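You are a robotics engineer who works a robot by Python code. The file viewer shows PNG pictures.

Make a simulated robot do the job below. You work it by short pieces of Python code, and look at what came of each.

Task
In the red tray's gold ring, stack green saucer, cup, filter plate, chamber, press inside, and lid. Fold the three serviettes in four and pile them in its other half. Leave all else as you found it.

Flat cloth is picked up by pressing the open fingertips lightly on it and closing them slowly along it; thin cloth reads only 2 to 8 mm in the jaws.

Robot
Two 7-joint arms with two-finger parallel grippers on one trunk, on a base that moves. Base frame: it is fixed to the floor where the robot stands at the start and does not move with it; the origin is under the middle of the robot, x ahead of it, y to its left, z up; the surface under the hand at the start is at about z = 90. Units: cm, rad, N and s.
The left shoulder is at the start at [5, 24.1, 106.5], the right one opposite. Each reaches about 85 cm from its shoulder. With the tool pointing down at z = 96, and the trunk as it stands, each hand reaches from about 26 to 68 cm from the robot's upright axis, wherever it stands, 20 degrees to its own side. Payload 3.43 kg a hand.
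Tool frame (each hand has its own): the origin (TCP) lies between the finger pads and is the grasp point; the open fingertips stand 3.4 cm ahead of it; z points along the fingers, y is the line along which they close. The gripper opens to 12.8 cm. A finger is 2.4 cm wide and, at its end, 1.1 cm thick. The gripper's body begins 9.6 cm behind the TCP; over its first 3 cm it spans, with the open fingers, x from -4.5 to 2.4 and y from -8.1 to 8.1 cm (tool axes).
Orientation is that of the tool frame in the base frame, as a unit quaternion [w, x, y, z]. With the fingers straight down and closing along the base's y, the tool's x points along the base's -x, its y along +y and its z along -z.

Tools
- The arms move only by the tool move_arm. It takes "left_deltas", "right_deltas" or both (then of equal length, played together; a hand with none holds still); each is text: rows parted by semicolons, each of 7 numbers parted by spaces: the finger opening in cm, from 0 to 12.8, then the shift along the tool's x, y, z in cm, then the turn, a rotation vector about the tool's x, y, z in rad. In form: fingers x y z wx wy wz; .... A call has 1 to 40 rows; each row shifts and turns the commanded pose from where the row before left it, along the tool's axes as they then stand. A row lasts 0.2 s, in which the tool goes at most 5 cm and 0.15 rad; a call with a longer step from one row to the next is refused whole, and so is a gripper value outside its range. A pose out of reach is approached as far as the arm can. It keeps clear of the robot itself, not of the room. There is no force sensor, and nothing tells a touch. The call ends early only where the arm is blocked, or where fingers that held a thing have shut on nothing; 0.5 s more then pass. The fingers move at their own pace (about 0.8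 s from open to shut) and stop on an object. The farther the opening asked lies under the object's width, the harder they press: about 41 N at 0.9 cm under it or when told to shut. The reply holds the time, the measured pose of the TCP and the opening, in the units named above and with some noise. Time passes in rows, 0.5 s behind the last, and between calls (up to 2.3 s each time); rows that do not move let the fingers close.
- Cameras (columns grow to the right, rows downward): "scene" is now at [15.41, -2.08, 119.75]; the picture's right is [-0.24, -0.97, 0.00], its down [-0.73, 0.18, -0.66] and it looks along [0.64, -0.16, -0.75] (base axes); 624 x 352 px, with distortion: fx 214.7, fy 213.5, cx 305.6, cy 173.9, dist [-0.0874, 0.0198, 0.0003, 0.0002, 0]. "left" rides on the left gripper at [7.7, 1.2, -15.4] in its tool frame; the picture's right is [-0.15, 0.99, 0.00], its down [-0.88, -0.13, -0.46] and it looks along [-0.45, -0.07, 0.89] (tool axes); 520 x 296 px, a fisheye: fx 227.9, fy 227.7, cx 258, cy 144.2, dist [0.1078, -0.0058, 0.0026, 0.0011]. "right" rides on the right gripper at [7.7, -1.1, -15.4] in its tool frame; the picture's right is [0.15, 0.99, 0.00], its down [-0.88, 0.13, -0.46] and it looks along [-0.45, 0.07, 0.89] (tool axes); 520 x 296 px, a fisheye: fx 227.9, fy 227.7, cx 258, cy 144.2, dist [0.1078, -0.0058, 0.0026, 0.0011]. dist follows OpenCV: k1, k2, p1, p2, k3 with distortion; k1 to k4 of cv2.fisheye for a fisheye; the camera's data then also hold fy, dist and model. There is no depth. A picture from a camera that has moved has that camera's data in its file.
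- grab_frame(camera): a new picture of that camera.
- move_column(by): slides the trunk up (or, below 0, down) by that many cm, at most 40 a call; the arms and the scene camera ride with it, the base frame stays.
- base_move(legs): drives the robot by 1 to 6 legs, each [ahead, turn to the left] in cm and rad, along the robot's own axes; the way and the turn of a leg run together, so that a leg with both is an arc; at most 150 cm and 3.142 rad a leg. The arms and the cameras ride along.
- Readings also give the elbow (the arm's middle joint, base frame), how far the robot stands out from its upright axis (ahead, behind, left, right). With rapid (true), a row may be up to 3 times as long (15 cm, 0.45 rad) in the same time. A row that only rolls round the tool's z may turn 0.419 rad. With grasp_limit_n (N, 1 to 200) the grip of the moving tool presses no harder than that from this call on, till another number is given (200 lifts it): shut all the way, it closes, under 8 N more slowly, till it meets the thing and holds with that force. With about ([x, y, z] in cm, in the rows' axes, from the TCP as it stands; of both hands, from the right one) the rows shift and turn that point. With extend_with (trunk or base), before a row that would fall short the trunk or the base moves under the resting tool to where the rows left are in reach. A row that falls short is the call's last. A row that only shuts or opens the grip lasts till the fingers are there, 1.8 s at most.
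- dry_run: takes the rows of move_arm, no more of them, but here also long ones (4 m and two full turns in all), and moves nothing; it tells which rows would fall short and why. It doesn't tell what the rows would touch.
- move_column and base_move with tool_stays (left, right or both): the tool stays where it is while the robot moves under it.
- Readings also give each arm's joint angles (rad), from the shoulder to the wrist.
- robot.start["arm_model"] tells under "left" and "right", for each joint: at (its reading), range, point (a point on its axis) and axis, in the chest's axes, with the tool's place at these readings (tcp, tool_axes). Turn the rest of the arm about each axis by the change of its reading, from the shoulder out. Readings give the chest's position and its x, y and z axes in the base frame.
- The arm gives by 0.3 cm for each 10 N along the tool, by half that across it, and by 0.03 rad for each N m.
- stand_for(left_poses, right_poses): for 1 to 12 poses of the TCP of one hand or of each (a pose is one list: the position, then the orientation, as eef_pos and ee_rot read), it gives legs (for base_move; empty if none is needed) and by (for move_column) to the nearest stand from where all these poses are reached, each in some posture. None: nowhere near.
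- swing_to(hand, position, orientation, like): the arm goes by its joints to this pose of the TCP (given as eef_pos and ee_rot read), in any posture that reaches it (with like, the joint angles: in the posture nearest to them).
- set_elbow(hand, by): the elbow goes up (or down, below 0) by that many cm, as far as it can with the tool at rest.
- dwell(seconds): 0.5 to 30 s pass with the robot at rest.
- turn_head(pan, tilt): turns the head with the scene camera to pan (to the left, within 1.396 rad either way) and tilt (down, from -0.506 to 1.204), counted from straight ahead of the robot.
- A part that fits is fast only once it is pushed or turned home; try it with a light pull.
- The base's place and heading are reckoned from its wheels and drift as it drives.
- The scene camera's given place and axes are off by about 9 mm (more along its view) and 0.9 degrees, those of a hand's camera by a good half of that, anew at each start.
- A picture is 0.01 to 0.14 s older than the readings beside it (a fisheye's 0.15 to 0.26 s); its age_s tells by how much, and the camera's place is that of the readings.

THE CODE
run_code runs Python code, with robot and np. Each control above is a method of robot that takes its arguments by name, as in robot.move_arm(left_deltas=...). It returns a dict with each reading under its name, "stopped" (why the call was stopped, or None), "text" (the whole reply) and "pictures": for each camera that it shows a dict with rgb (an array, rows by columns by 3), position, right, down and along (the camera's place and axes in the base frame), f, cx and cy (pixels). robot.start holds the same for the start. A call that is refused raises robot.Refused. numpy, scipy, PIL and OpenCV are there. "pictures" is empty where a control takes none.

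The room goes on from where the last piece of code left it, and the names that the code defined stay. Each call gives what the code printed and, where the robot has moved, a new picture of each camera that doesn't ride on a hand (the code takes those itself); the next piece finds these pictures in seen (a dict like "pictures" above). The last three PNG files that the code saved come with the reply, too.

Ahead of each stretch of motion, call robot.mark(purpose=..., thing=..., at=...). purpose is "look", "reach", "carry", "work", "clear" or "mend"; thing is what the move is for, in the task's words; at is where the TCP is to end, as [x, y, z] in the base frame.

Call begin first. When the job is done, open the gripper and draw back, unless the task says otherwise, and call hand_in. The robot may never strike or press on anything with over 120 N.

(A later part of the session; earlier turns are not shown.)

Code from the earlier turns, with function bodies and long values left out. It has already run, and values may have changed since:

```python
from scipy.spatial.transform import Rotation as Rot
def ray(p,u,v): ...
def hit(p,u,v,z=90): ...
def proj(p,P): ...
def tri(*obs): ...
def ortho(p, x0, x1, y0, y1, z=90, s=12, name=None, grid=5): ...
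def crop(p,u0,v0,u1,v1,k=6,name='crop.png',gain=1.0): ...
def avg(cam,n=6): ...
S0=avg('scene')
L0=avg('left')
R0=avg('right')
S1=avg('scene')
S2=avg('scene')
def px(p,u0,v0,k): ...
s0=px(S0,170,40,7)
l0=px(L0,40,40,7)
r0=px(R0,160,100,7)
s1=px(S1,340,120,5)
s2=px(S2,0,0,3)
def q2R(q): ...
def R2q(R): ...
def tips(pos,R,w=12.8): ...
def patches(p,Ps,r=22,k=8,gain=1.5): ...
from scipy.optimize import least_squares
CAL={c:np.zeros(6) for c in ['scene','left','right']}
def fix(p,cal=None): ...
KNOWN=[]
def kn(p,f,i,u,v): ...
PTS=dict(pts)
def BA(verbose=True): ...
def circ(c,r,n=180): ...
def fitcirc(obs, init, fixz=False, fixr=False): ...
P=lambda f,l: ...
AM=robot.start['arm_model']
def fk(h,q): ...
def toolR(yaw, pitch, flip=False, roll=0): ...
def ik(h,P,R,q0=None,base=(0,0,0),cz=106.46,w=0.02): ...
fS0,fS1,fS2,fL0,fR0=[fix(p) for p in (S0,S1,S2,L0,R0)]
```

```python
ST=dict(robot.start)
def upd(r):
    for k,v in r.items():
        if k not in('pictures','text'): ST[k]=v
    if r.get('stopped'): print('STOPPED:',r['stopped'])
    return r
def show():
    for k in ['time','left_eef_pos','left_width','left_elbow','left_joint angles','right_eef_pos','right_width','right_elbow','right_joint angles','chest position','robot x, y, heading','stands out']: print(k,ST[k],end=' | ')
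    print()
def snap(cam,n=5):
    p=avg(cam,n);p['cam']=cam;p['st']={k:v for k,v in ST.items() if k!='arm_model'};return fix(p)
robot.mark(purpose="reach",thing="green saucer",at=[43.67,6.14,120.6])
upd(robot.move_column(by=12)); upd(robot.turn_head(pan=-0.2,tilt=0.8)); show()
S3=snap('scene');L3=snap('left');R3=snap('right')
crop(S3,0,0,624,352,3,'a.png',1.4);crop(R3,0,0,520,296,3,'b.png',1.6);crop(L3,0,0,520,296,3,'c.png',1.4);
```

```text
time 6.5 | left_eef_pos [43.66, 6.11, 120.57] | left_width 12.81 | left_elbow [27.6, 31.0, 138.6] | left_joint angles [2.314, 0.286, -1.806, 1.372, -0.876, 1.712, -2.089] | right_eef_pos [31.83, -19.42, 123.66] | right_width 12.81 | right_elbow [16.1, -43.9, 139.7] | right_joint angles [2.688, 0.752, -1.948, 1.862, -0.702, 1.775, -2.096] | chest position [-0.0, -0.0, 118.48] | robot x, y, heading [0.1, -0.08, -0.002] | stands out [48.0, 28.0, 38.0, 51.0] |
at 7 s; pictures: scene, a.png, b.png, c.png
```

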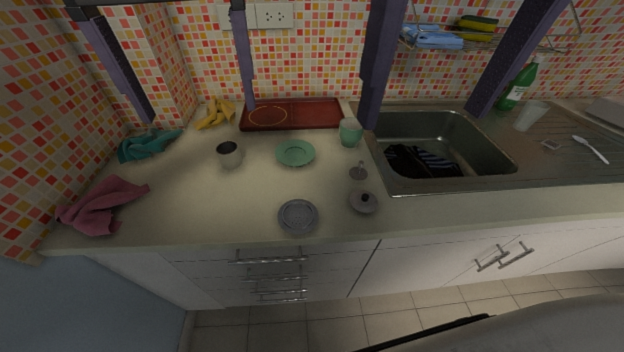

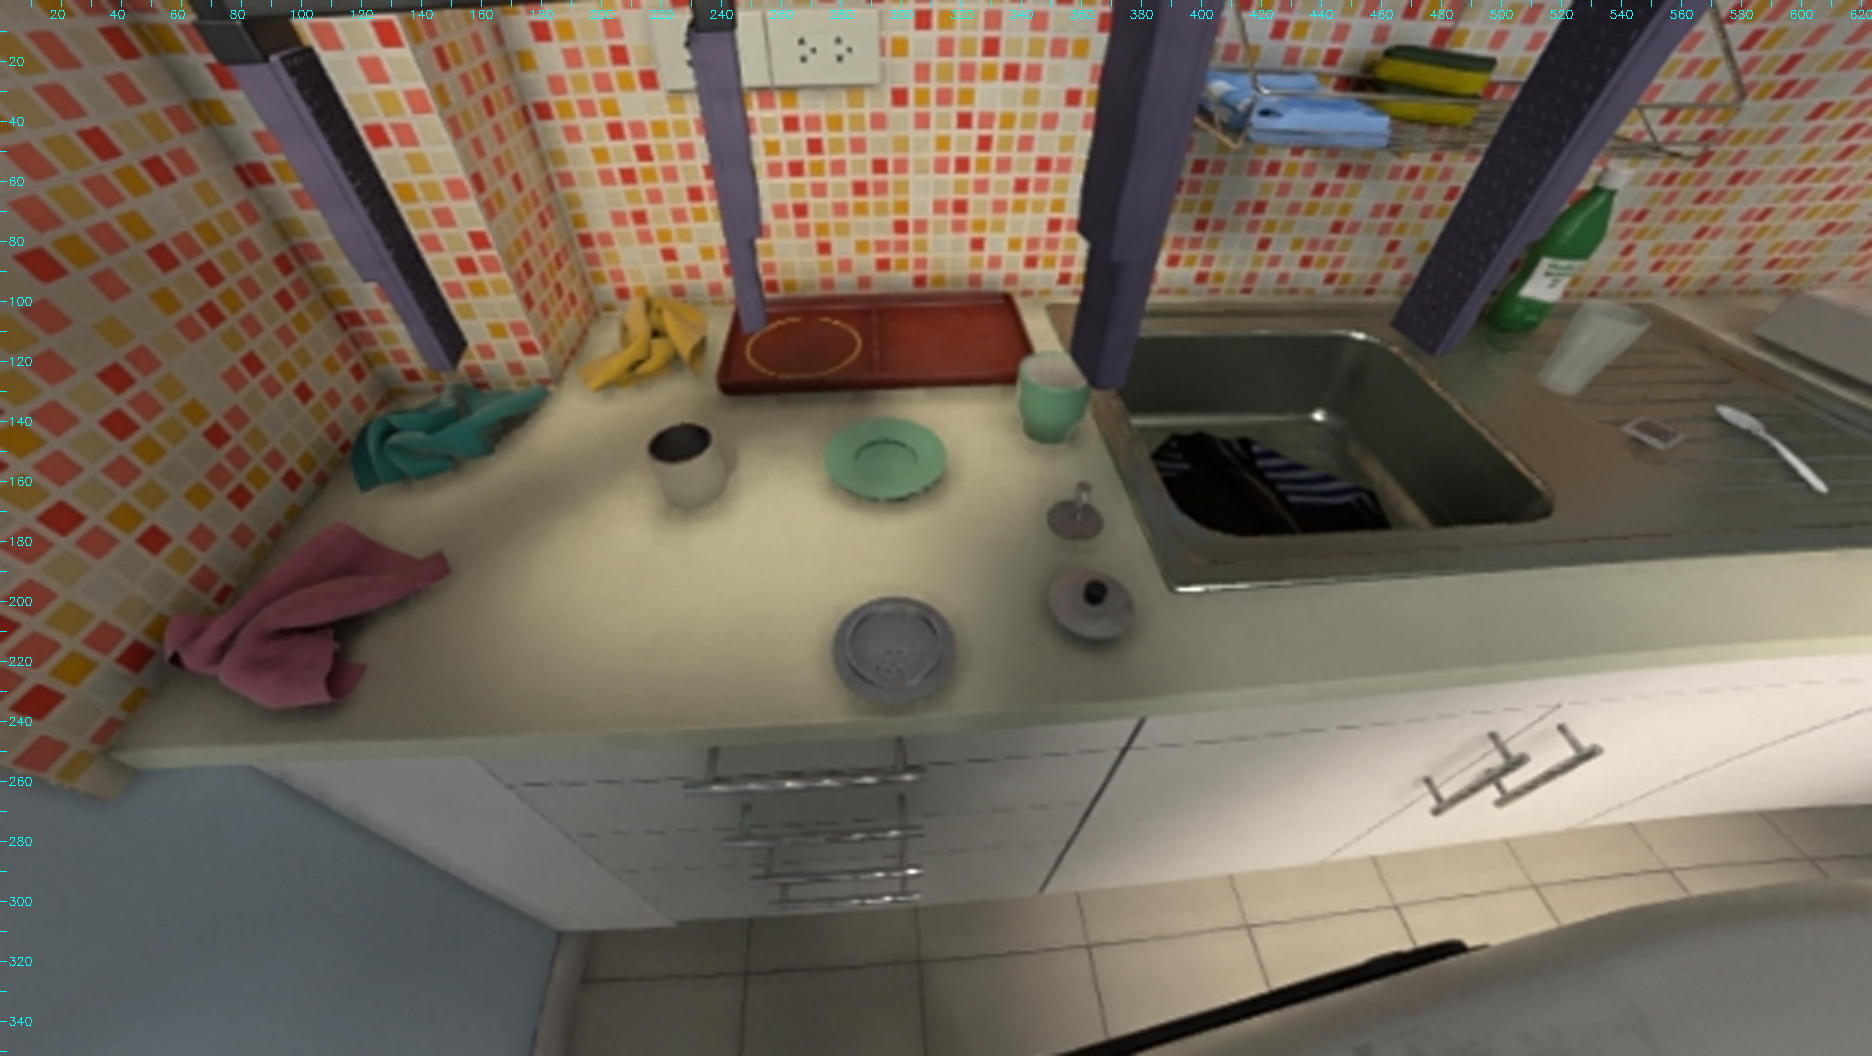

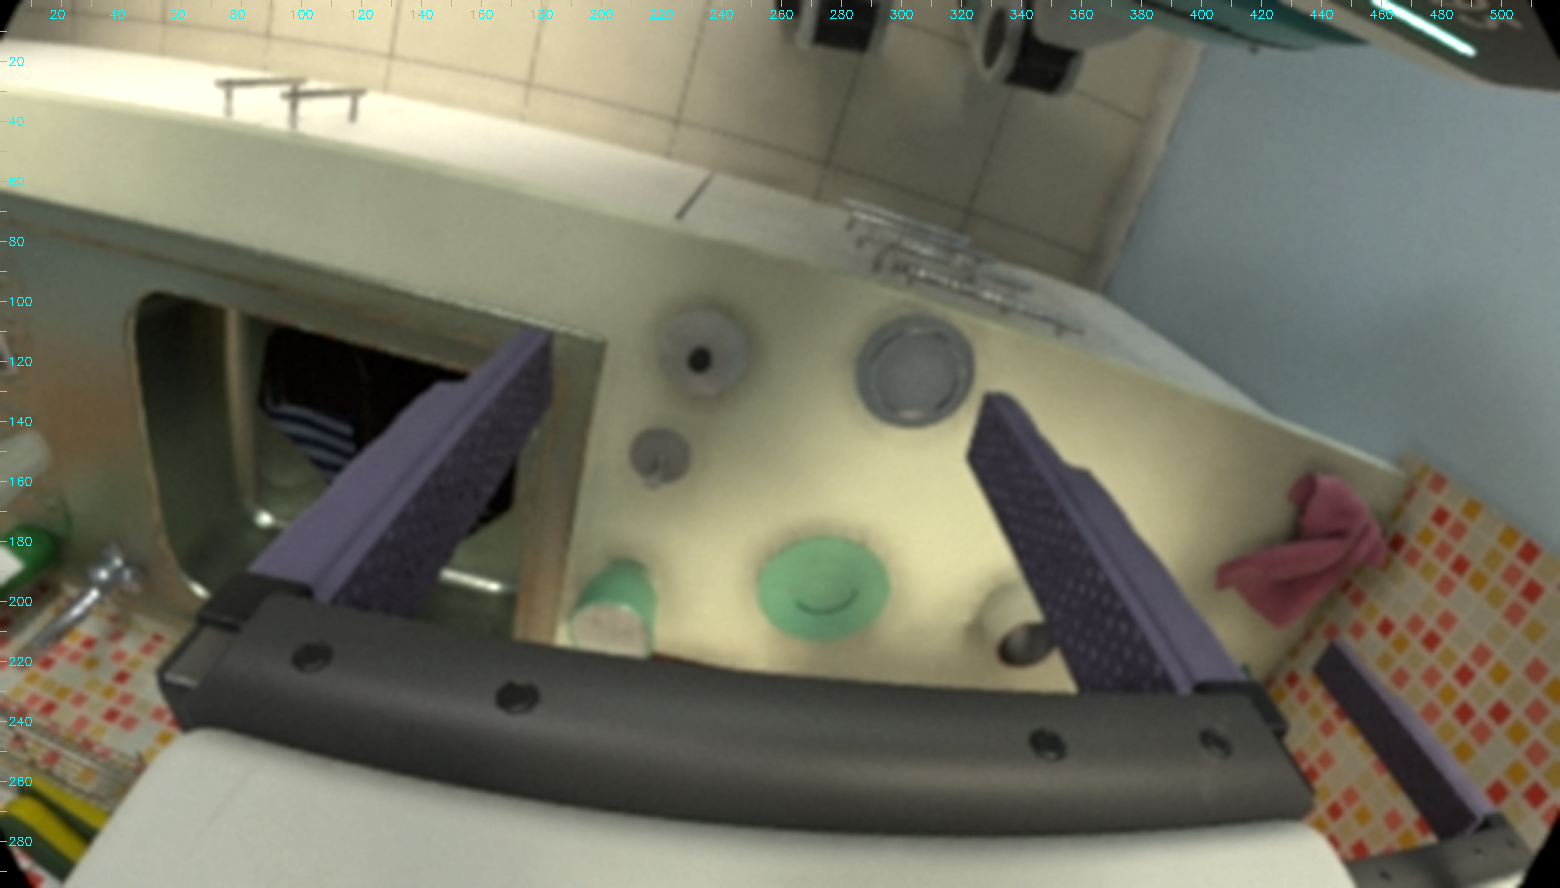

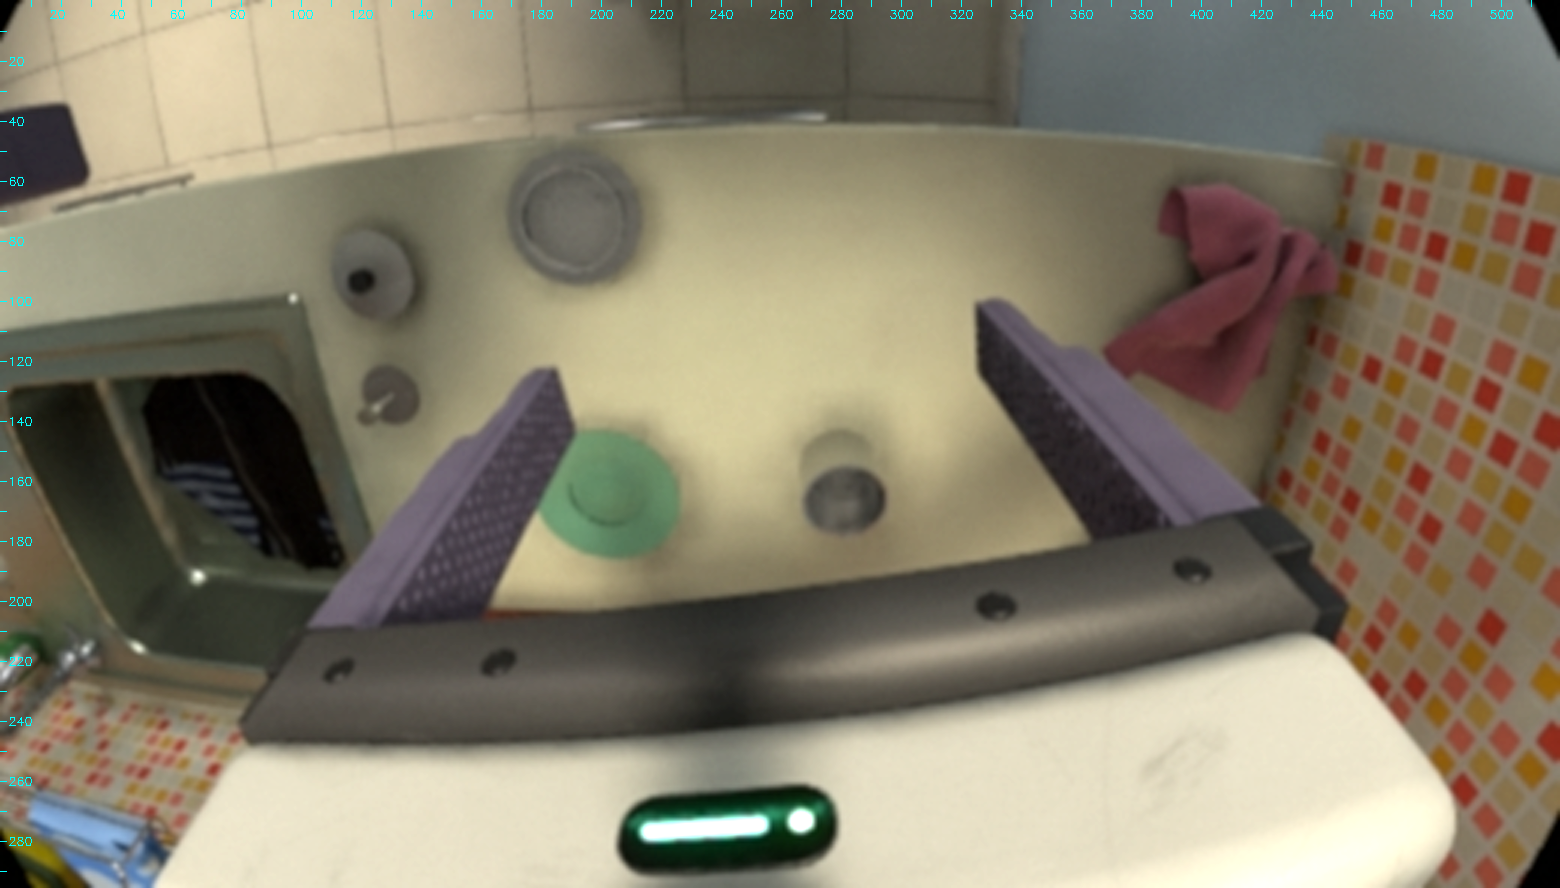

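```python
def hity(p,u,v,y):
    o,d=ray(p,u,v); return o+d*(y-o[1])/d[1]
print('knees now',hity(R3,279,17,-13.86),hity(R3,342,30,13.86),'before',hity(fR0,279,26,-13.86),hity(fR0,347,40,13.86))
print('rack',tri((S3,413,49),(L3,44,296)), hit(S3,413,49,115))
crop(S3,180,85,400,245,7,'a.png',1.2);crop(R3,170,90,370,230,7,'b.png',1.3);crop(L3,85,40,305,200,7,'c.png',1.2);
```

```text
knees now [ 17.14828764 -13.86        56.79663022] [15.86870254 13.86       41.58833288] before [ 20.31246152 -13.86        50.64532502] [19.69021326 13.86       37.76310019]
rack (array([ 75.00324451, -48.09637223, 117.62307789]), [2.94, 2.94]) [ 73.71830066 -47.01176279 115.        ]
at 7 s; pictures: a.png, b.png, c.png
```

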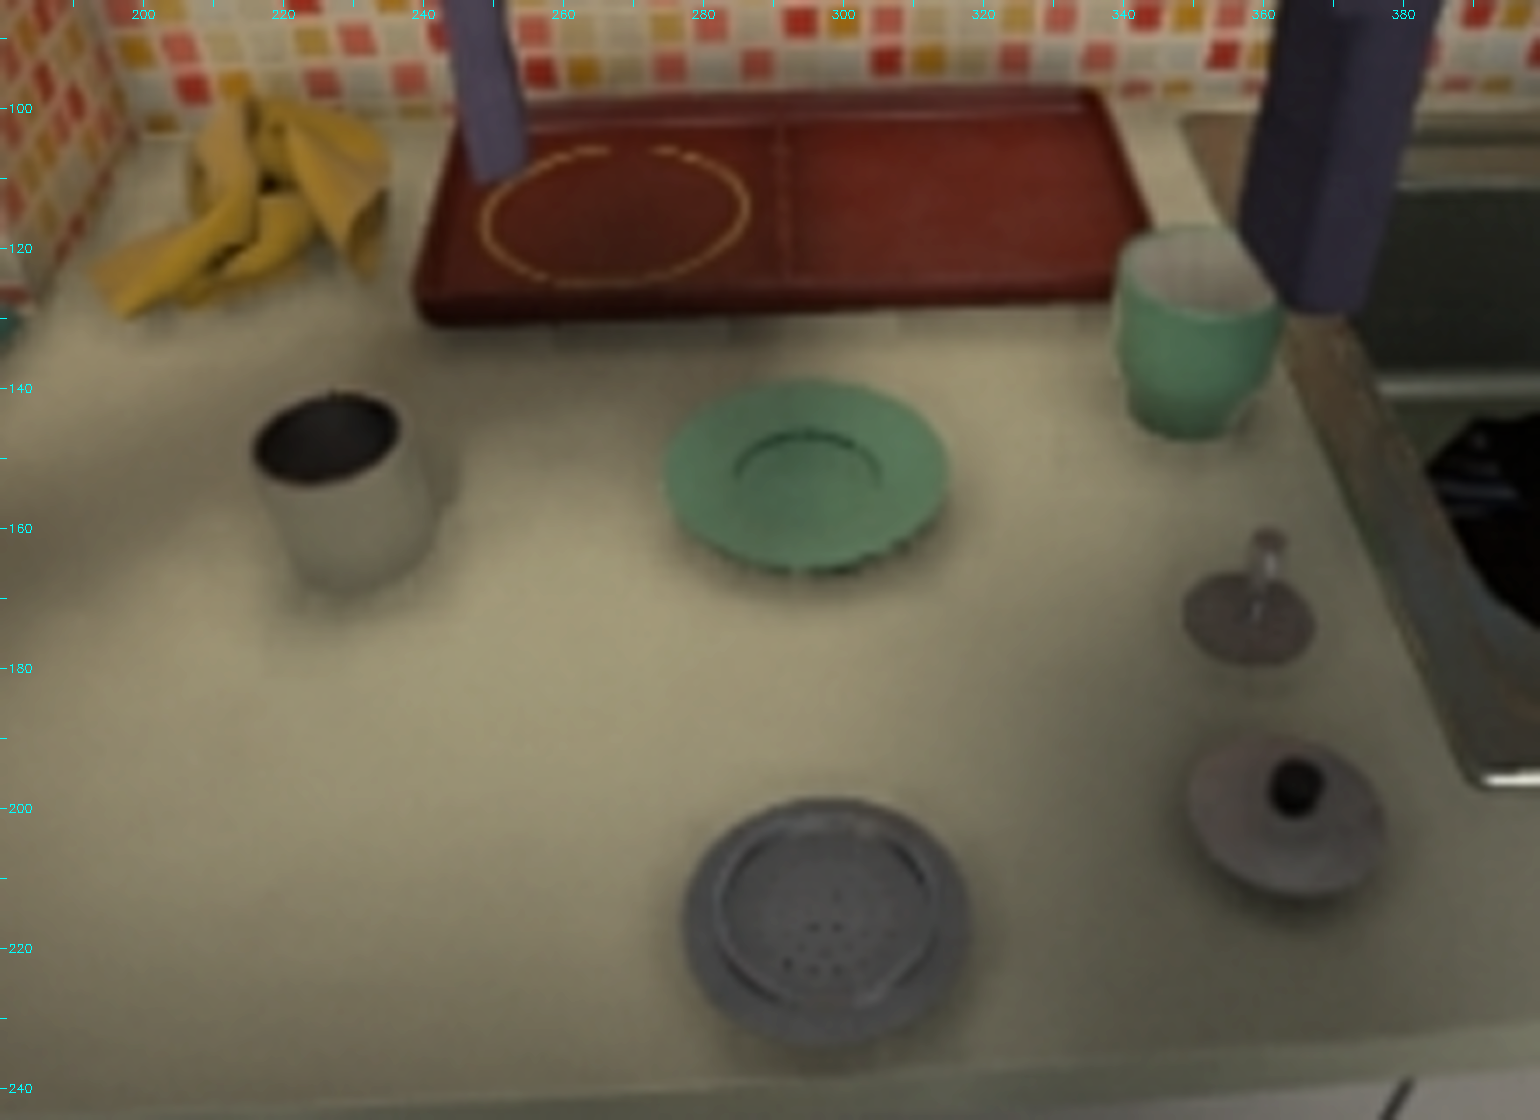

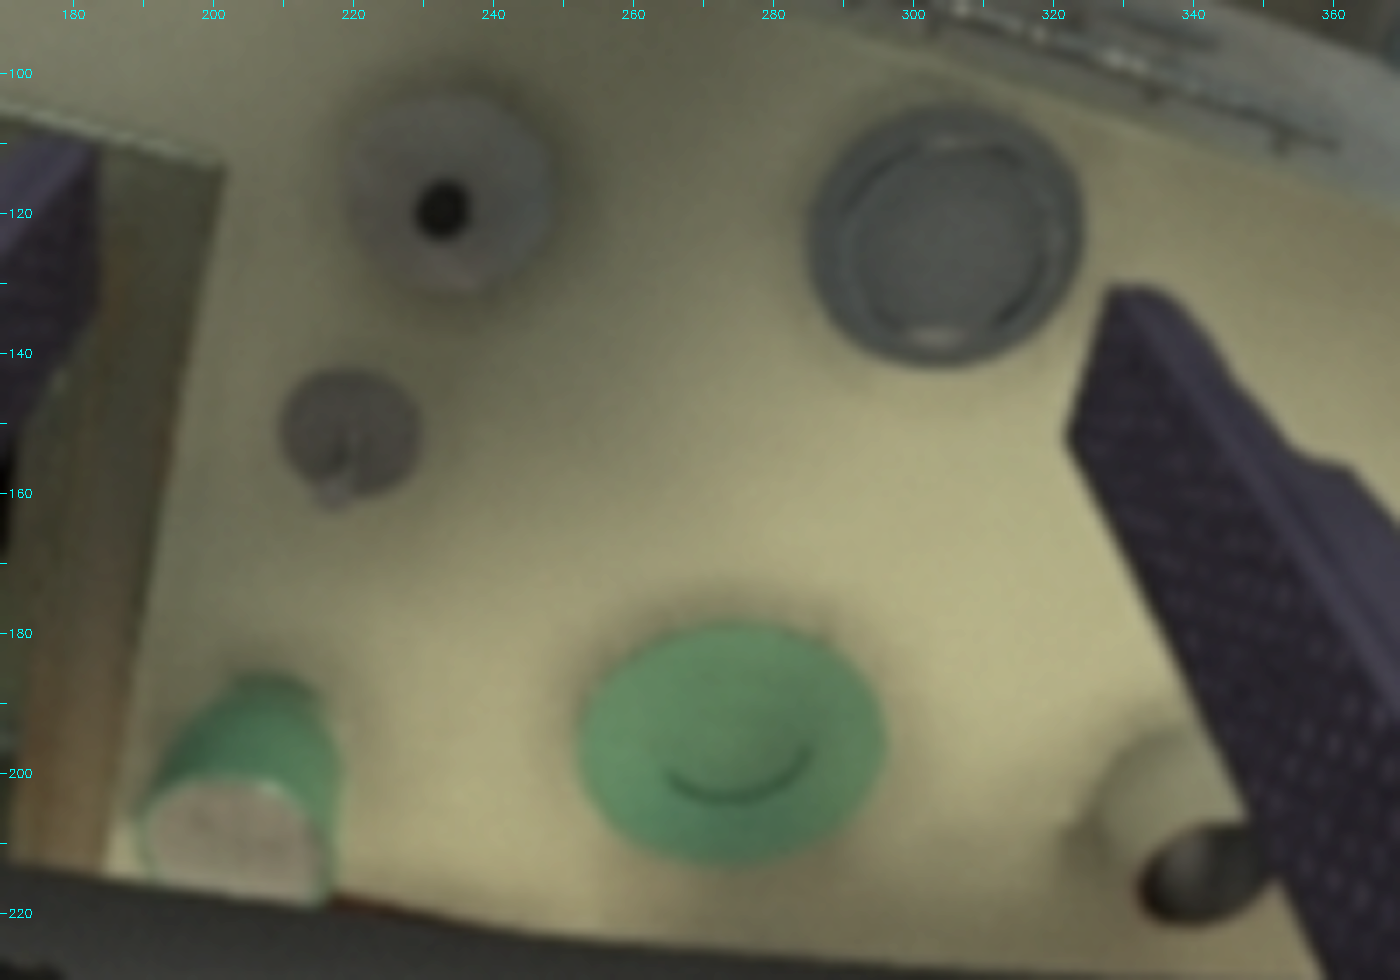

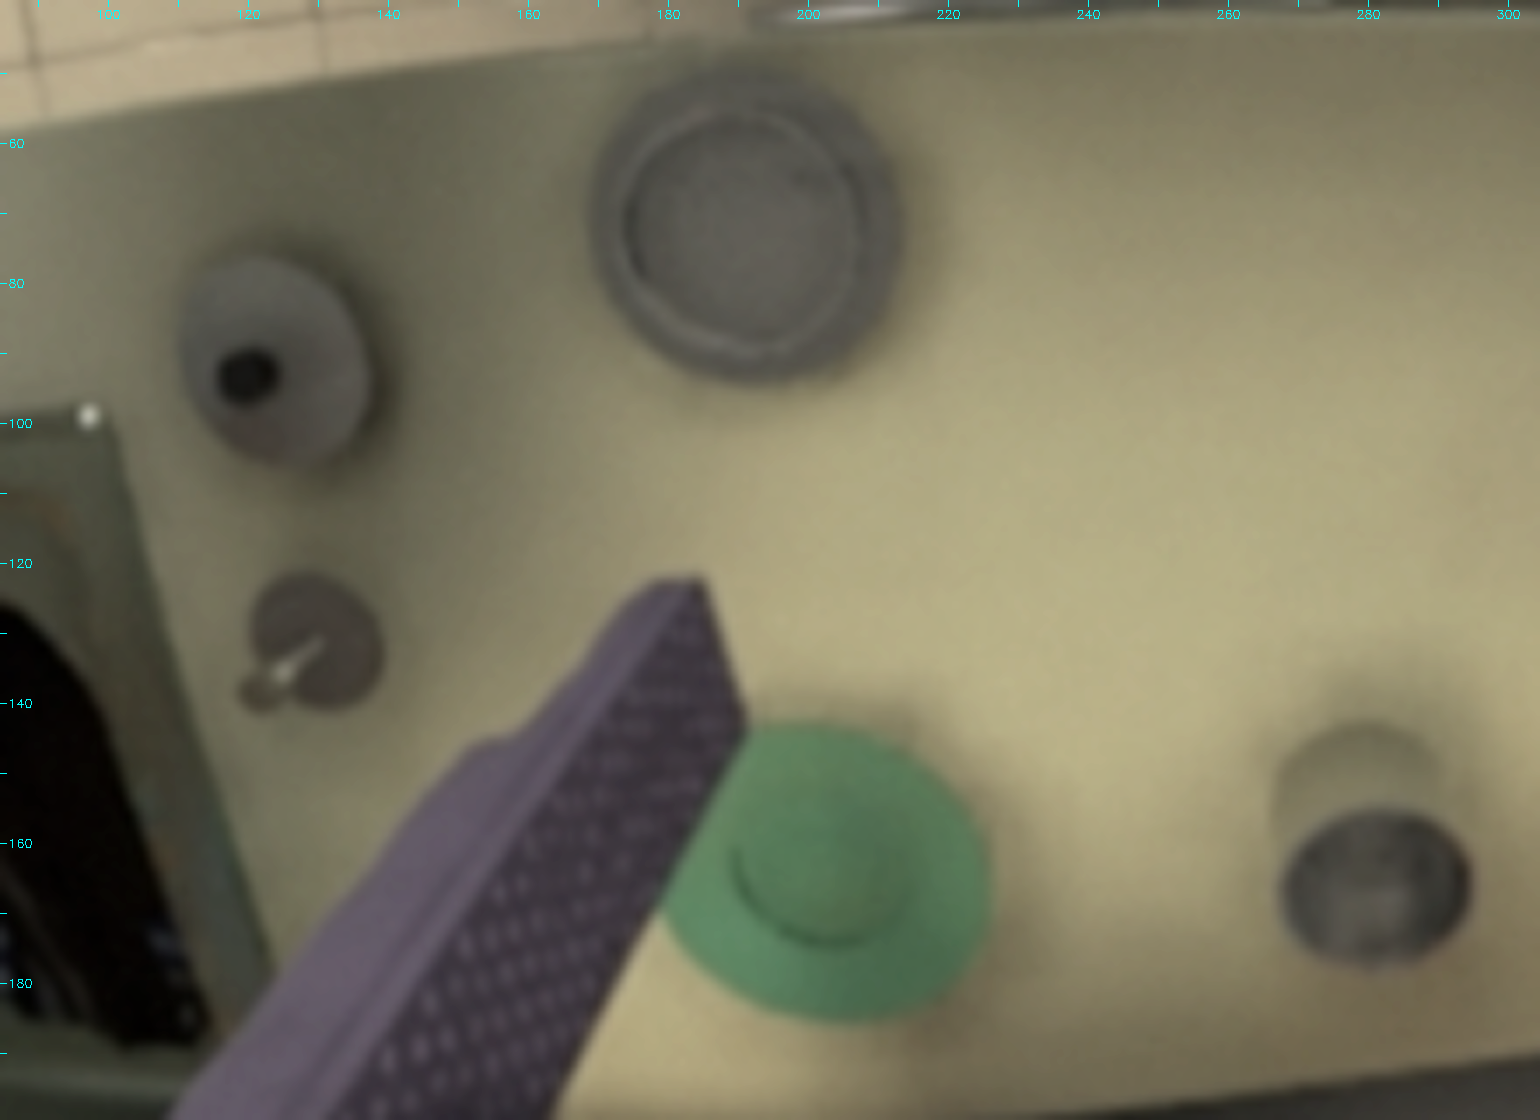

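```python
s3=px(S3,180,85,7); r3=px(R3,170,90,7); l3=px(L3,85,40,7)
PTS['knob']+= [s3(1298,776),r3(442,212),l3(241,378)]
PTS['pressbase']+= [s3(1254,617),l3(320,641)]
PTS['presstop']+= [s3(1269,540),l3(258,694),r3(335,494)]
PTS['sink']+= [l3(89,415)]
CIRC={
'saucer':([62.7,-9.9,91.3,6.1],P(s0,[(634,455),(800,354),(971,437),(800,540),(700,372),(915,375),(690,515),(920,510)])+P(s1,[(470,345),(660,470),(570,520),(580,372),(630,505)])+P(l0,[(1020,932),(1150,968),(1255,1085)])+P(r0,[(830,780),(720,805),(950,815),(665,855)])+P(s3,[(663,482),(805,378),(950,470),(805,571)])+P(r3,[(577,745),(735,619),(887,738),(730,868)])+P(l3,[(800,720),(993,885),(850,1023),(700,968),(930,775)])),
'chamber':([62.7,8.6,96,3],P(s0,[(135,405),(250,346),(321,375),(200,437),(175,362),(290,412)])+P(s1,[(75,243),(130,218),(196,255),(140,279)])+P(s2,[(222,875),(320,813),(347,828),(255,884),(260,831),(315,862)])+P(s3,[(251,452),(335,392),(403,428),(310,487)])+P(l3,[(1279,890),(1385,806),(1474,885),(1370,969)])+P(r3,[(1137,892),(1190,927),(1230,821)])),
'cup':([65,-27.6,97.3,3.8],P(s1,[(912,352),(965,339),(1080,372),(1151,432),(1100,452),(980,418),(930,385)])+P(s0,[(1163,203),(1200,172),(1255,160),(1200,232),(1255,240)])+P(s2,[(833,668),(805,649),(805,688)])+P(s3,[(1119,262),(1180,226),(1220,320),(1150,302)])+P(r3,[(137,825),(230,772),(333,862),(300,797)])),
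'plate':([41.1,-6.7,90.8,4.7],P(s0,[(656,905),(840,766),(1014,885),(835,1032),(710,805),(965,805),(705,995),(965,990)])+P(l0,[(720,310),(930,521),(1131,340),(900,112),(790,460),(1080,455)])+P(r0,[(928,350),(1085,492),(1110,176),(975,450)])+P(s1,[(295,760),(385,679),(607,870),(525,953)])+P(s3,[(682,925),(830,797),(972,915),(825,1050)])+P(r3,[(806,245),(950,104),(1085,230),(940,369)])+P(l3,[(588,215),(760,385),(906,235)])),
'lid':([42,-23,90.9,3.4],P(s0,[(1266,760),(1365,692),(1506,790),(1410,857)])+P(l0,[(246,455),(330,359),(472,520),(385,613)])+P(r0,[(343,275),(475,162),(607,290),(480,408)])+P(s1,[(899,910),(945,864),(1265,1115),(1215,1148),(1040,1078)])),
'pressdisc':([51.4,-25.4,90.4,2.6],P(s0,[(1250,578),(1320,537),(1403,588),(1335,630)])+P(l0,[(358,800),(415,736),(519,835),(465,899)])+P(r0,[(273,555),(355,490),(453,565),(385,638)])+P(s1,[(909,712),(950,686),(1108,795),(1060,820)])+P(s3,[(1183,612),(1315,625),(1255,665)])+P(r3,[(279,425),(350,368),(422,435)])+P(l3,[(249,620),(300,572),(385,655),(330,711)])),
'ring':([86,-3.8,90.6,6.8],P(s0,[(490,182),(550,163),(660,160),(733,208),(700,250),(660,266)])+P(s1,[(277,182),(320,152),(400,156),(320,220),(496,225),(470,245)])+P(s2,[(425,725),(470,687),(545,677),(573,692),(540,723),(455,742)])+P(s3,[(485,225),(600,150),(670,151),(746,205),(700,260),(535,278)]))}
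def cres(p,c,uvs):
    uvs=np.array(uvs);uv=proj(p,circ(c[:3],c[3],240));d=np.linalg.norm(uvs[:,None]-uv[None],axis=2);i=d.argmin(1)
    t=uv[(i+1)%240]-uv[i-1];t/=np.linalg.norm(t,axis=1)[:,None]+1e-9;e=uvs-uv[i]
    return e[:,0]*t[:,1]-e[:,1]*t[:,0]
def BA(verbose=True):
    names=list(PTS);cn=list(CIRC); cams=['scene','left','right'];n0=18+3*len(names)
    x0=np.concatenate([CAL[c] for c in cams]+[tri(*[(fix(p),u,v) for p,u,v in PTS[n]])[0] for n in names]+[CIRC[n][0] for n in cn])
    sig={'scene':np.array([.5,.5,.8,.009,.009,.009]),'left':np.array([.3,.3,.45,.005,.005,.005])};sig['right']=sig['left']
    G={}
    for n in cn:
        g={}
        for p,u,v in CIRC[n][1]: g.setdefault(id(p),(p,[]))[1].append((u,v))
        G[n]=list(g.values())
    def res(x):
        cal={c:x[6*i:6*i+6] for i,c in enumerate(cams)};r=[cal[c]/sig[c] for c in cams];cache={}
        def f(p):
            if id(p) not in cache: cache[id(p)]=fix(p,cal)
            return cache[id(p)]
        for p,P_,u,v,s in KNOWN: r.append((proj(f(p),P_)[0]-[u,v])/s)
        for j,n in enumerate(names):
            for p,u,v in PTS[n]: r.append((proj(f(p),x[18+3*j:21+3*j])[0]-[u,v])/0.6)
        for j,n in enumerate(cn):
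            for p,uvs in G[n]: r.append(cres(f(p),x[n0+4*j:n0+4*j+4],uvs)/0.6)
        return np.concatenate(r)
    o=least_squares(res,x0,loss='soft_l1',x_scale='jac',max_nfev=40)
    for i,c in enumerate(cams): CAL[c]=o.x[6*i:6*i+6].copy()
    sd=np.sqrt(np.diag(np.linalg.pinv(o.jac.T@o.jac)))
    for j,n in enumerate(cn): CIRC[n]=(list(o.x[n0+4*j:n0+4*j+4]),CIRC[n][1])
    if verbose:
        for i,c in enumerate(cams): print(c,np.round(CAL[c][:3],2),np.round(np.degrees(CAL[c][3:]),2),'sd',np.round(sd[6*i:6*i+3],2),np.round(np.degrees(sd[6*i+3:6*i+6]),2))
        for j,n in enumerate(names): print(n,np.round(o.x[18+3*j:21+3*j],2),np.round(sd[18+3*j:21+3*j],2))
        for j,n in enumerate(cn): print(n,np.round(CIRC[n][0],2),np.round(sd[n0+4*j:n0+4*j+4],2))
        print('rms',np.sqrt(np.mean(o.fun[18:]**2)),np.abs(o.fun[18:]).max())
    return o
o=BA()
for base in [(13,0.6,0.1),(13,0,0)]:
  print('base',base)
  for nm,Pt,yaws in [('ringlow',[84.5,-4.2,94],[0.27]),('ringhigh',[84.5,-4.2,112],[0.27]),('saucer',[61,-10,94],[0.3]),('cup',[64,-27.6,97],[0]),('plate',[41,-8,94],[0.6,1.0,1.5]),('chamber',[62,8,96],[0.6]),('press',[50,-25.4,97],[0,0.5]),('lid',[42,-24,95],[0,0.8,1.5,-0.8,-1.5])]:
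    for yw in yaws:
      for pit in ([0.35,0.45] if 'ring' in nm else [0.45]):
        q,e,el=ik('right',Pt,toolR(yw,pit),base=base,cz=118.5)
        print(nm,yw,pit,np.round(q,2),round(e,2),np.round(el))
```

```text
scene [ 0.95  0.51 -0.6 ] [-0.52  0.64  0.16] sd [0.06 0.05 0.03] [0.09 0.1  0.04]
left [ 0.16  0.37 -0.54] [-0.13  0.14  0.68] sd [0.08 0.07 0.08] [0.15 0.15 0.13]
right [ 0.08 -0.44  0.14] [0.06 0.28 0.02] sd [0.09 0.08 0.1 ] [0.13 0.16 0.12]
knob [ 41.86 -22.96  92.78] [0.11 0.09 0.15]
pressbase [ 51.38 -25.43  90.32] [0.16 0.13 0.17]
presstop [ 51.42 -25.4   94.54] [0.14 0.11 0.14]
sink [ 42.1  -30.97  90.29] [0.14 0.17 0.21]
plate [41.19 -6.85 90.58] [0.12 0.1  0.22]
saucer [62.66 -9.92 91.33  6.07] [0.21 0.08 0.17 0.05]
chamber [62.92  8.64 95.88  2.99] [0.21 0.09 0.14 0.04]
cup [ 65.42 -27.89  97.04   3.76] [0.27 0.16 0.16 0.05]
plate [41.12 -6.7  90.81  4.71] [0.09 0.05 0.12 0.03]
lid [ 41.95 -22.97  90.79   3.43] [0.11 0.1  0.14 0.03]
pressdisc [ 51.47 -25.47  90.29   2.6 ] [0.14 0.11 0.14 0.03]
ring [86.64 -3.83 90.34  6.9 ] [0.8  0.11 0.38 0.1 ]
rms 0.7031941046084405 2.294605233998084
base (13, 0.6, 0.1)
ringlow 0.27 0.35 [ 1.73  0.09 -2.18  0.69 -1.13  1.   -2.78] 0.0 [ 51. -21. 122.]
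ringlow 0.27 0.45 [ 1.77  0.17 -2.2   0.9  -1.25  0.85 -2.62] 0.0 [ 51. -24. 124.]
ringhigh 0.27 0.35 [ 1.92 -0.03 -2.09  0.36 -1.02  1.39 -2.97] 0.0 [ 49. -17. 128.]
ringhigh 0.27 0.45 [ 2.01  0.13 -2.11  0.73 -1.08  1.18 -2.79] 0.0 [ 49. -22. 131.]
saucer 0.3 0.45 [ 1.98  0.73 -2.15  2.15 -1.95  1.01 -1.8 ] 0.0 [ 45. -40. 127.]
cup 0 0.45 [ 2.22  1.17 -2.34  2.11 -1.85  1.07 -2.07] 0.0 [ 35. -50. 125.]
plate 0.6 0.45 [ 0.94  0.54 -1.08  2.48 -2.08  1.98 -2.01] 5.55 [ 44. -35. 103.]
plate 1.0 0.45 [ 0.54  0.56 -0.61  2.48 -2.04  1.98 -2.76] 4.68 [ 37. -37.  96.]
plate 1.5 0.45 [ 2.31  0.67 -2.54  2.48 -1.57  0.46 -2.97] 2.45 [ 42. -39. 134.]
chamber 0.6 0.45 [ 1.98  0.21 -2.07  1.78 -1.68  0.87 -2.01] 0.0 [ 49. -25. 130.]
press 0 0.45 [ 1.37  1.43 -1.33  2.48 -1.87  1.46 -1.98] 2.7 [ 30. -53. 118.]
press 0.5 0.45 [ 1.79  1.65 -1.78  2.48 -1.73  1.19 -2.69] 1.06 [ 23. -54. 118.]
lid 0 0.45 [ 1.24  1.4  -1.23  2.48 -1.72  1.53 -1.98] 8.05 [ 30. -52. 117.]
lid 0.8 0.45 [ 2.53  1.71 -2.54  2.48 -1.57  1.34 -2.97] 5.25 [ 23. -54. 115.]
lid 1.5 0.45 [ 0.67  0.99 -0.43  2.48 -1.5   1.98 -2.97] 10.63 [ 35. -47. 106.]
lid -0.8 0.45 [ 1.5   0.88 -1.61  2.48 -1.76  1.98 -0.61] 4.96 [ 44. -43. 117.]
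lid -1.5 0.45 [ 1.81  0.85 -1.92  2.48 -1.56  1.8   0.07] 0.39 [ 44. -43. 123.]
base (13, 0, 0)
ringlow 0.27 0.35 [ 1.54 -0.17 -1.65  0.26 -1.56  1.17 -2.97] 0.24 [ 48. -17. 117.]
ringlow 0.27 0.45 [ 1.7  -0.04 -2.18  0.63 -1.15  0.91 -2.78] 0.0 [ 49. -21. 121.]
ringhigh 0.27 0.35 [ 1.82 -0.16 -1.54  0.26 -1.57  1.41 -2.97] 1.5 [ 47. -17. 126.]
ringhigh 0.27 0.45 [ 1.84 -0.15 -1.7   0.28 -1.41  1.34 -2.97] 0.01 [ 47. -18. 126.]
saucer 0.3 0.45 [ 1.95  0.57 -2.11  2.05 -1.9   0.96 -1.84] 0.0 [ 44. -39. 128.]
cup 0 0.45 [ 2.14  0.97 -2.28  2.02 -1.79  0.99 -2.05] 0.0 [ 35. -49. 128.]
plate 0.6 0.45 [ 0.89  0.46 -1.08  2.48 -2.19  1.98 -2.1 ] 3.78 [ 41. -36. 101.]
plate 1.0 0.45 [ 0.57  0.46 -0.7   2.48 -2.14  1.98 -2.79] 2.92 [ 34. -37.  95.]
plate 1.5 0.45 [ 2.34  0.55 -2.54  2.48 -1.59  0.35 -2.97] 0.38 [ 39. -39. 136.]
chamber 0.6 0.45 [ 1.98  0.06 -2.07  1.66 -1.59  0.83 -2.1 ] 0.0 [ 47. -24. 130.]
press 0 0.45 [ 1.3   1.25 -1.27  2.48 -1.97  1.52 -1.93] 1.19 [ 29. -53. 116.]
press 0.5 0.45 [ 2.29  1.42 -2.34  2.47 -1.79  1.08 -2.56] 0.0 [ 23. -55. 121.]
lid 0 0.45 [ 0.66  0.95 -0.59  2.48 -1.96  1.98 -1.99] 6.53 [ 31. -49. 105.]
lid 0.8 0.45 [ 2.43  1.49 -2.54  2.48 -1.58  1.09 -2.97] 3.64 [ 22. -55. 120.]
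lid 1.5 0.45 [ 2.3   0.92 -2.54  2.48 -1.7   0.84 -2.97] 9.44 [ 34. -48. 130.]
lid -0.8 0.45 [ 1.48  0.77 -1.59  2.48 -1.83  1.98 -0.64] 3.23 [ 41. -44. 116.]
lid -1.5 0.45 [ 2.26  0.47 -2.35  2.41 -1.41  1.32 -0.01] 0.0 [ 41. -37. 135.]
at 7 s; pictures: none, as the robot has not moved
```

```python
CMD={}
def pose(h): return np.array(ST[h+'_eef_pos'],float),q2R(ST[h+'_ee_rot'])
def sync(h=None):
    for k in ([h] if h else ['left','right']):
        p,R=pose(k); CMD[k]=[p,R,CMD[k][2] if k in CMD else 12.8]
sync()
def W(p=None,R=None,g=None,v=None): return dict(p=None if p is None else np.array(p,float),R=R,g=g,v=v)
def plan(paths,v=4.0,w=0.12,sm=2.0,start=None):
    hs=list(paths);n=len(paths[hs[0]]);K={}
    for h in hs:
        p,R,g=(start or CMD)[h];k=[(p,R,g,v)]
        for wp in paths[h]:
            p=p if wp['p'] is None else wp['p'];R=R if wp['R'] is None else wp['R'];g=g if wp['g'] is None else wp['g'];k.append((p,R,g,wp['v'] or v))
        K[h]=k
    T=[]
    for i in range(n):
        t=0.05
        for h in hs:
            a,b=K[h][i],K[h][i+1]
            t=max(t,np.linalg.norm(b[0]-a[0])/b[3],Rot.from_matrix(a[1].T@b[1]).magnitude()/w)
        T.append(t)
    N=int(np.ceil(sum(T)+sm-1e-6));T=np.array(T)*(N-sm)/sum(T);C=np.concatenate([[0],np.cumsum(T)])
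    out={}
    for h in hs:
        k=K[h];seq=[]
        def at(t):
            t=np.clip(t,0,C[-1]);i=min(np.searchsorted(C,t,side='right')-1,n-1);s=(t-C[i])/T[i]
            return k[i][0]+(k[i+1][0]-k[i][0])*s,k[i][1]@Rot.from_rotvec(Rot.from_matrix(k[i][1].T@k[i+1][1]).as_rotvec()*s).as_matrix(),k[i+1][2]
        for j in range(1,N+1):
            ss=[at(t) for t in np.linspace(j-sm,j,9)] if sm>0 else [at(j)]
            seq.append((np.mean([s[0] for s in ss],0),Rot.from_matrix([s[1] for s in ss]).mean().as_matrix(),at(j-sm/2-.5)[2]))
        seq[-1]=(k[-1][0],k[-1][1],k[-1][2]);out[h]=seq
    return out
def rows(h,seq,st=None):
    p,R,_=st or CMD[h];L=[]
    for p2,R2,g in seq:
        d=R.T@(p2-p);wv=Rot.from_matrix(R.T@R2).as_rotvec()
        L.append(f'{g:.2f} {d[0]:.3f} {d[1]:.3f} {d[2]:.3f} {wv[0]:.5f} {wv[1]:.5f} {wv[2]:.5f}');p,R=p2,R2
    return '; '.join(L)
def play(seqs,**kw):
    N=len(next(iter(seqs.values())))
    for i in range(0,N,40):
        r=upd(robot.move_arm(**{h+'_deltas':rows(h,s[i:i+40]) for h,s in seqs.items()},**kw))
        for h,s in seqs.items():
            CMD[h]=list(s[i:i+40][-1]);p,R=pose(h)
            print(h,'n',N,'at',p,'err',np.round(p-CMD[h][0],2),'rot err %.3f'%Rot.from_matrix(R.T@CMD[h][1]).magnitude(),'w',ST[h+'_width'],'elbow',ST[h+'_elbow'])
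        if r['stopped']:
            print(r['text']);[sync(h) for h in seqs];return r
    return r
def go(left=None,right=None,v=4.0,w=0.12,sm=2.0,dry=False,**kw):
    paths={h:x for h,x in (('left',left),('right',right)) if x is not None}
    seqs=plan(paths,v,w,sm)
    if dry:
        N=len(next(iter(seqs.values())));step=int(np.ceil(N/40))
        r=robot.dry_run(**{h+'_deltas':rows(h,(s[::-1][::step])[::-1]) for h,s in seqs.items()});print(N,'rows:',r['text']);return r
    return play(seqs,**kw)
def grip(h,g,n=1,**kw):
    hs=[h] if isinstance(h,str) else h
    return play({k:[(CMD[k][0],CMD[k][1],g)]*n for k in hs},**kw)
base=(14,-3.7,-0.135)
for nm,Pt,yaws in [('ringlow',[85,-3.3,94],[-0.135,-0.3]),('ringhigh',[85,-3.3,112],[-0.3]),('saucer',[61.5,-9.5,94],[-0.3]),('cup',[65,-27,97],[-0.8]),('plate',[41,-5.5,94],[-0.6,-1.0,-1.3]),('chamber',[62,8,96],[-0.2]),('press',[50,-25,97],[-0.9]),('lid',[42,-22,95],[-1.1])]:
    for yw in yaws:
        q,e,el=ik('left',Pt,toolR(yw,0.42),base=base,cz=118.5)
        print(nm,yw,np.round(q,2),round(e,2),np.round(el))
```

```text
ringlow -0.135 [ 1.73  0.09 -2.12  0.82 -1.36  0.98 -2.41] 0.0 [ 53.  17. 122.]
ringlow -0.3 [ 1.72  0.14 -2.08  0.84 -1.34  0.95 -2.61] 0.0 [ 53.  18. 122.]
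ringhigh -0.3 [ 1.96  0.07 -1.98  0.64 -1.19  1.28 -2.78] 0.0 [ 51.  16. 130.]
saucer -0.3 [ 1.89  0.24 -2.01  1.85 -1.81  1.09 -1.61] 0.0 [ 52.  21. 127.]
cup -0.8 [ 1.85 -0.2  -1.98  1.13 -1.38  0.94 -2.48] 0.0 [ 50.   8. 126.]
plate -0.6 [ 2.81 -0.37 -2.27  2.48 -2.29  0.28 -0.4 ] 0.64 [ 31.   6. 145.]
plate -1.0 [ 2.7  -0.24 -2.42  2.48 -2.82  0.21 -0.47] 1.12 [ 35.   9. 145.]
plate -1.3 [ 2.54 -0.02 -2.47  2.48 -2.61  0.2  -1.18] 0.49 [ 41.  15. 143.]
chamber -0.2 [ 1.97  0.82 -2.06  2.18 -1.88  1.14 -1.78] 0.0 [ 46.  38. 126.]
press -0.9 [ 1.95 -0.12 -1.88  1.72 -1.63  0.97 -2.  ] 0.0 [ 50.  10. 129.]
lid -1.1 [ 1.88 -0.07 -1.83  2.   -1.82  1.01 -1.91] 0.0 [ 51.  11. 127.]
at 7 s; pictures: none, as the robot has not moved
```

```python
base=(13.5,-3.5,-0.135)
for yw in [-1.5,-1.7,-1.9,-2.1,0.3,0.6,1.2]:
    q,e,el=ik('left',[41.1-1.3*np.cos(yw),-6.7-1.3*np.sin(yw),94],toolR(yw,0.44),base=base,cz=118.5);print(yw,np.round(q,2),round(e,2),np.round(el))
robot.mark(purpose="reach",thing="green saucer",at=[57.6,-3.3,120.6])
r=upd(robot.base_move(legs=[[7,-0.42],[6.8,0.287]]));show();sync()
S4=snap('scene');L4=snap('left');R4=snap('right')
crop(S4,0,0,624,352,3,'a.png',1.4);crop(R4,0,0,520,296,3,'b.png',1.6);crop(L4,0,0,520,296,3,'c.png',1.4);
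```

```text
-1.5 [ 1.81  0.59 -1.93  2.46 -1.87  0.9  -2.55] 0.0 [ 50.  32. 124.]
-1.7 [ 1.82  0.61 -1.94  2.4  -1.7   0.84 -2.91] 0.0 [ 49.  32. 124.]
-1.9 [ 2.38  0.19 -2.5   2.4  -1.57  0.12 -2.97] 1.72 [ 44.  21. 140.]
-2.1 [ 2.41  0.12 -2.54  2.39 -1.72  0.04 -2.97] 3.4 [ 44.  19. 140.]
0.3 [ 2.09 -0.2  -1.9   2.2  -1.55  1.34 -0.37] 0.0 [ 47.   8. 133.]
0.6 [ 2.37 -0.36 -2.01  2.07 -1.21  1.08 -0.3 ] 0.0 [ 40.   5. 138.]
1.2 [ 2.27 -0.37 -2.08  1.84 -0.94  1.21 -0.05] 0.0 [ 42.   4. 136.]
STOPPED: stopped in leg 2: the robot was blocked (the scanner: something stands in the base's way); the commanded pose is now the measured one
time 10.2 | left_eef_pos [49.57, -13.51, 120.57] | left_width 12.81 | left_elbow [44.9, 15.7, 138.6] | left_joint angles [2.314, 0.286, -1.805, 1.372, -0.876, 1.712, -2.089] | right_eef_pos [28.5, -32.18, 123.65] | right_width 12.81 | right_elbow [4.3, -48.4, 139.6] | right_joint angles [2.688, 0.752, -1.948, 1.862, -0.703, 1.775, -2.094] | chest position [7.12, -1.62, 118.48] | robot x, y, heading [7.17, -1.72, -0.414] | stands out [48.0, 28.0, 38.0, 51.0] |
at 10 s; pictures: scene, a.png, b.png, c.png
```

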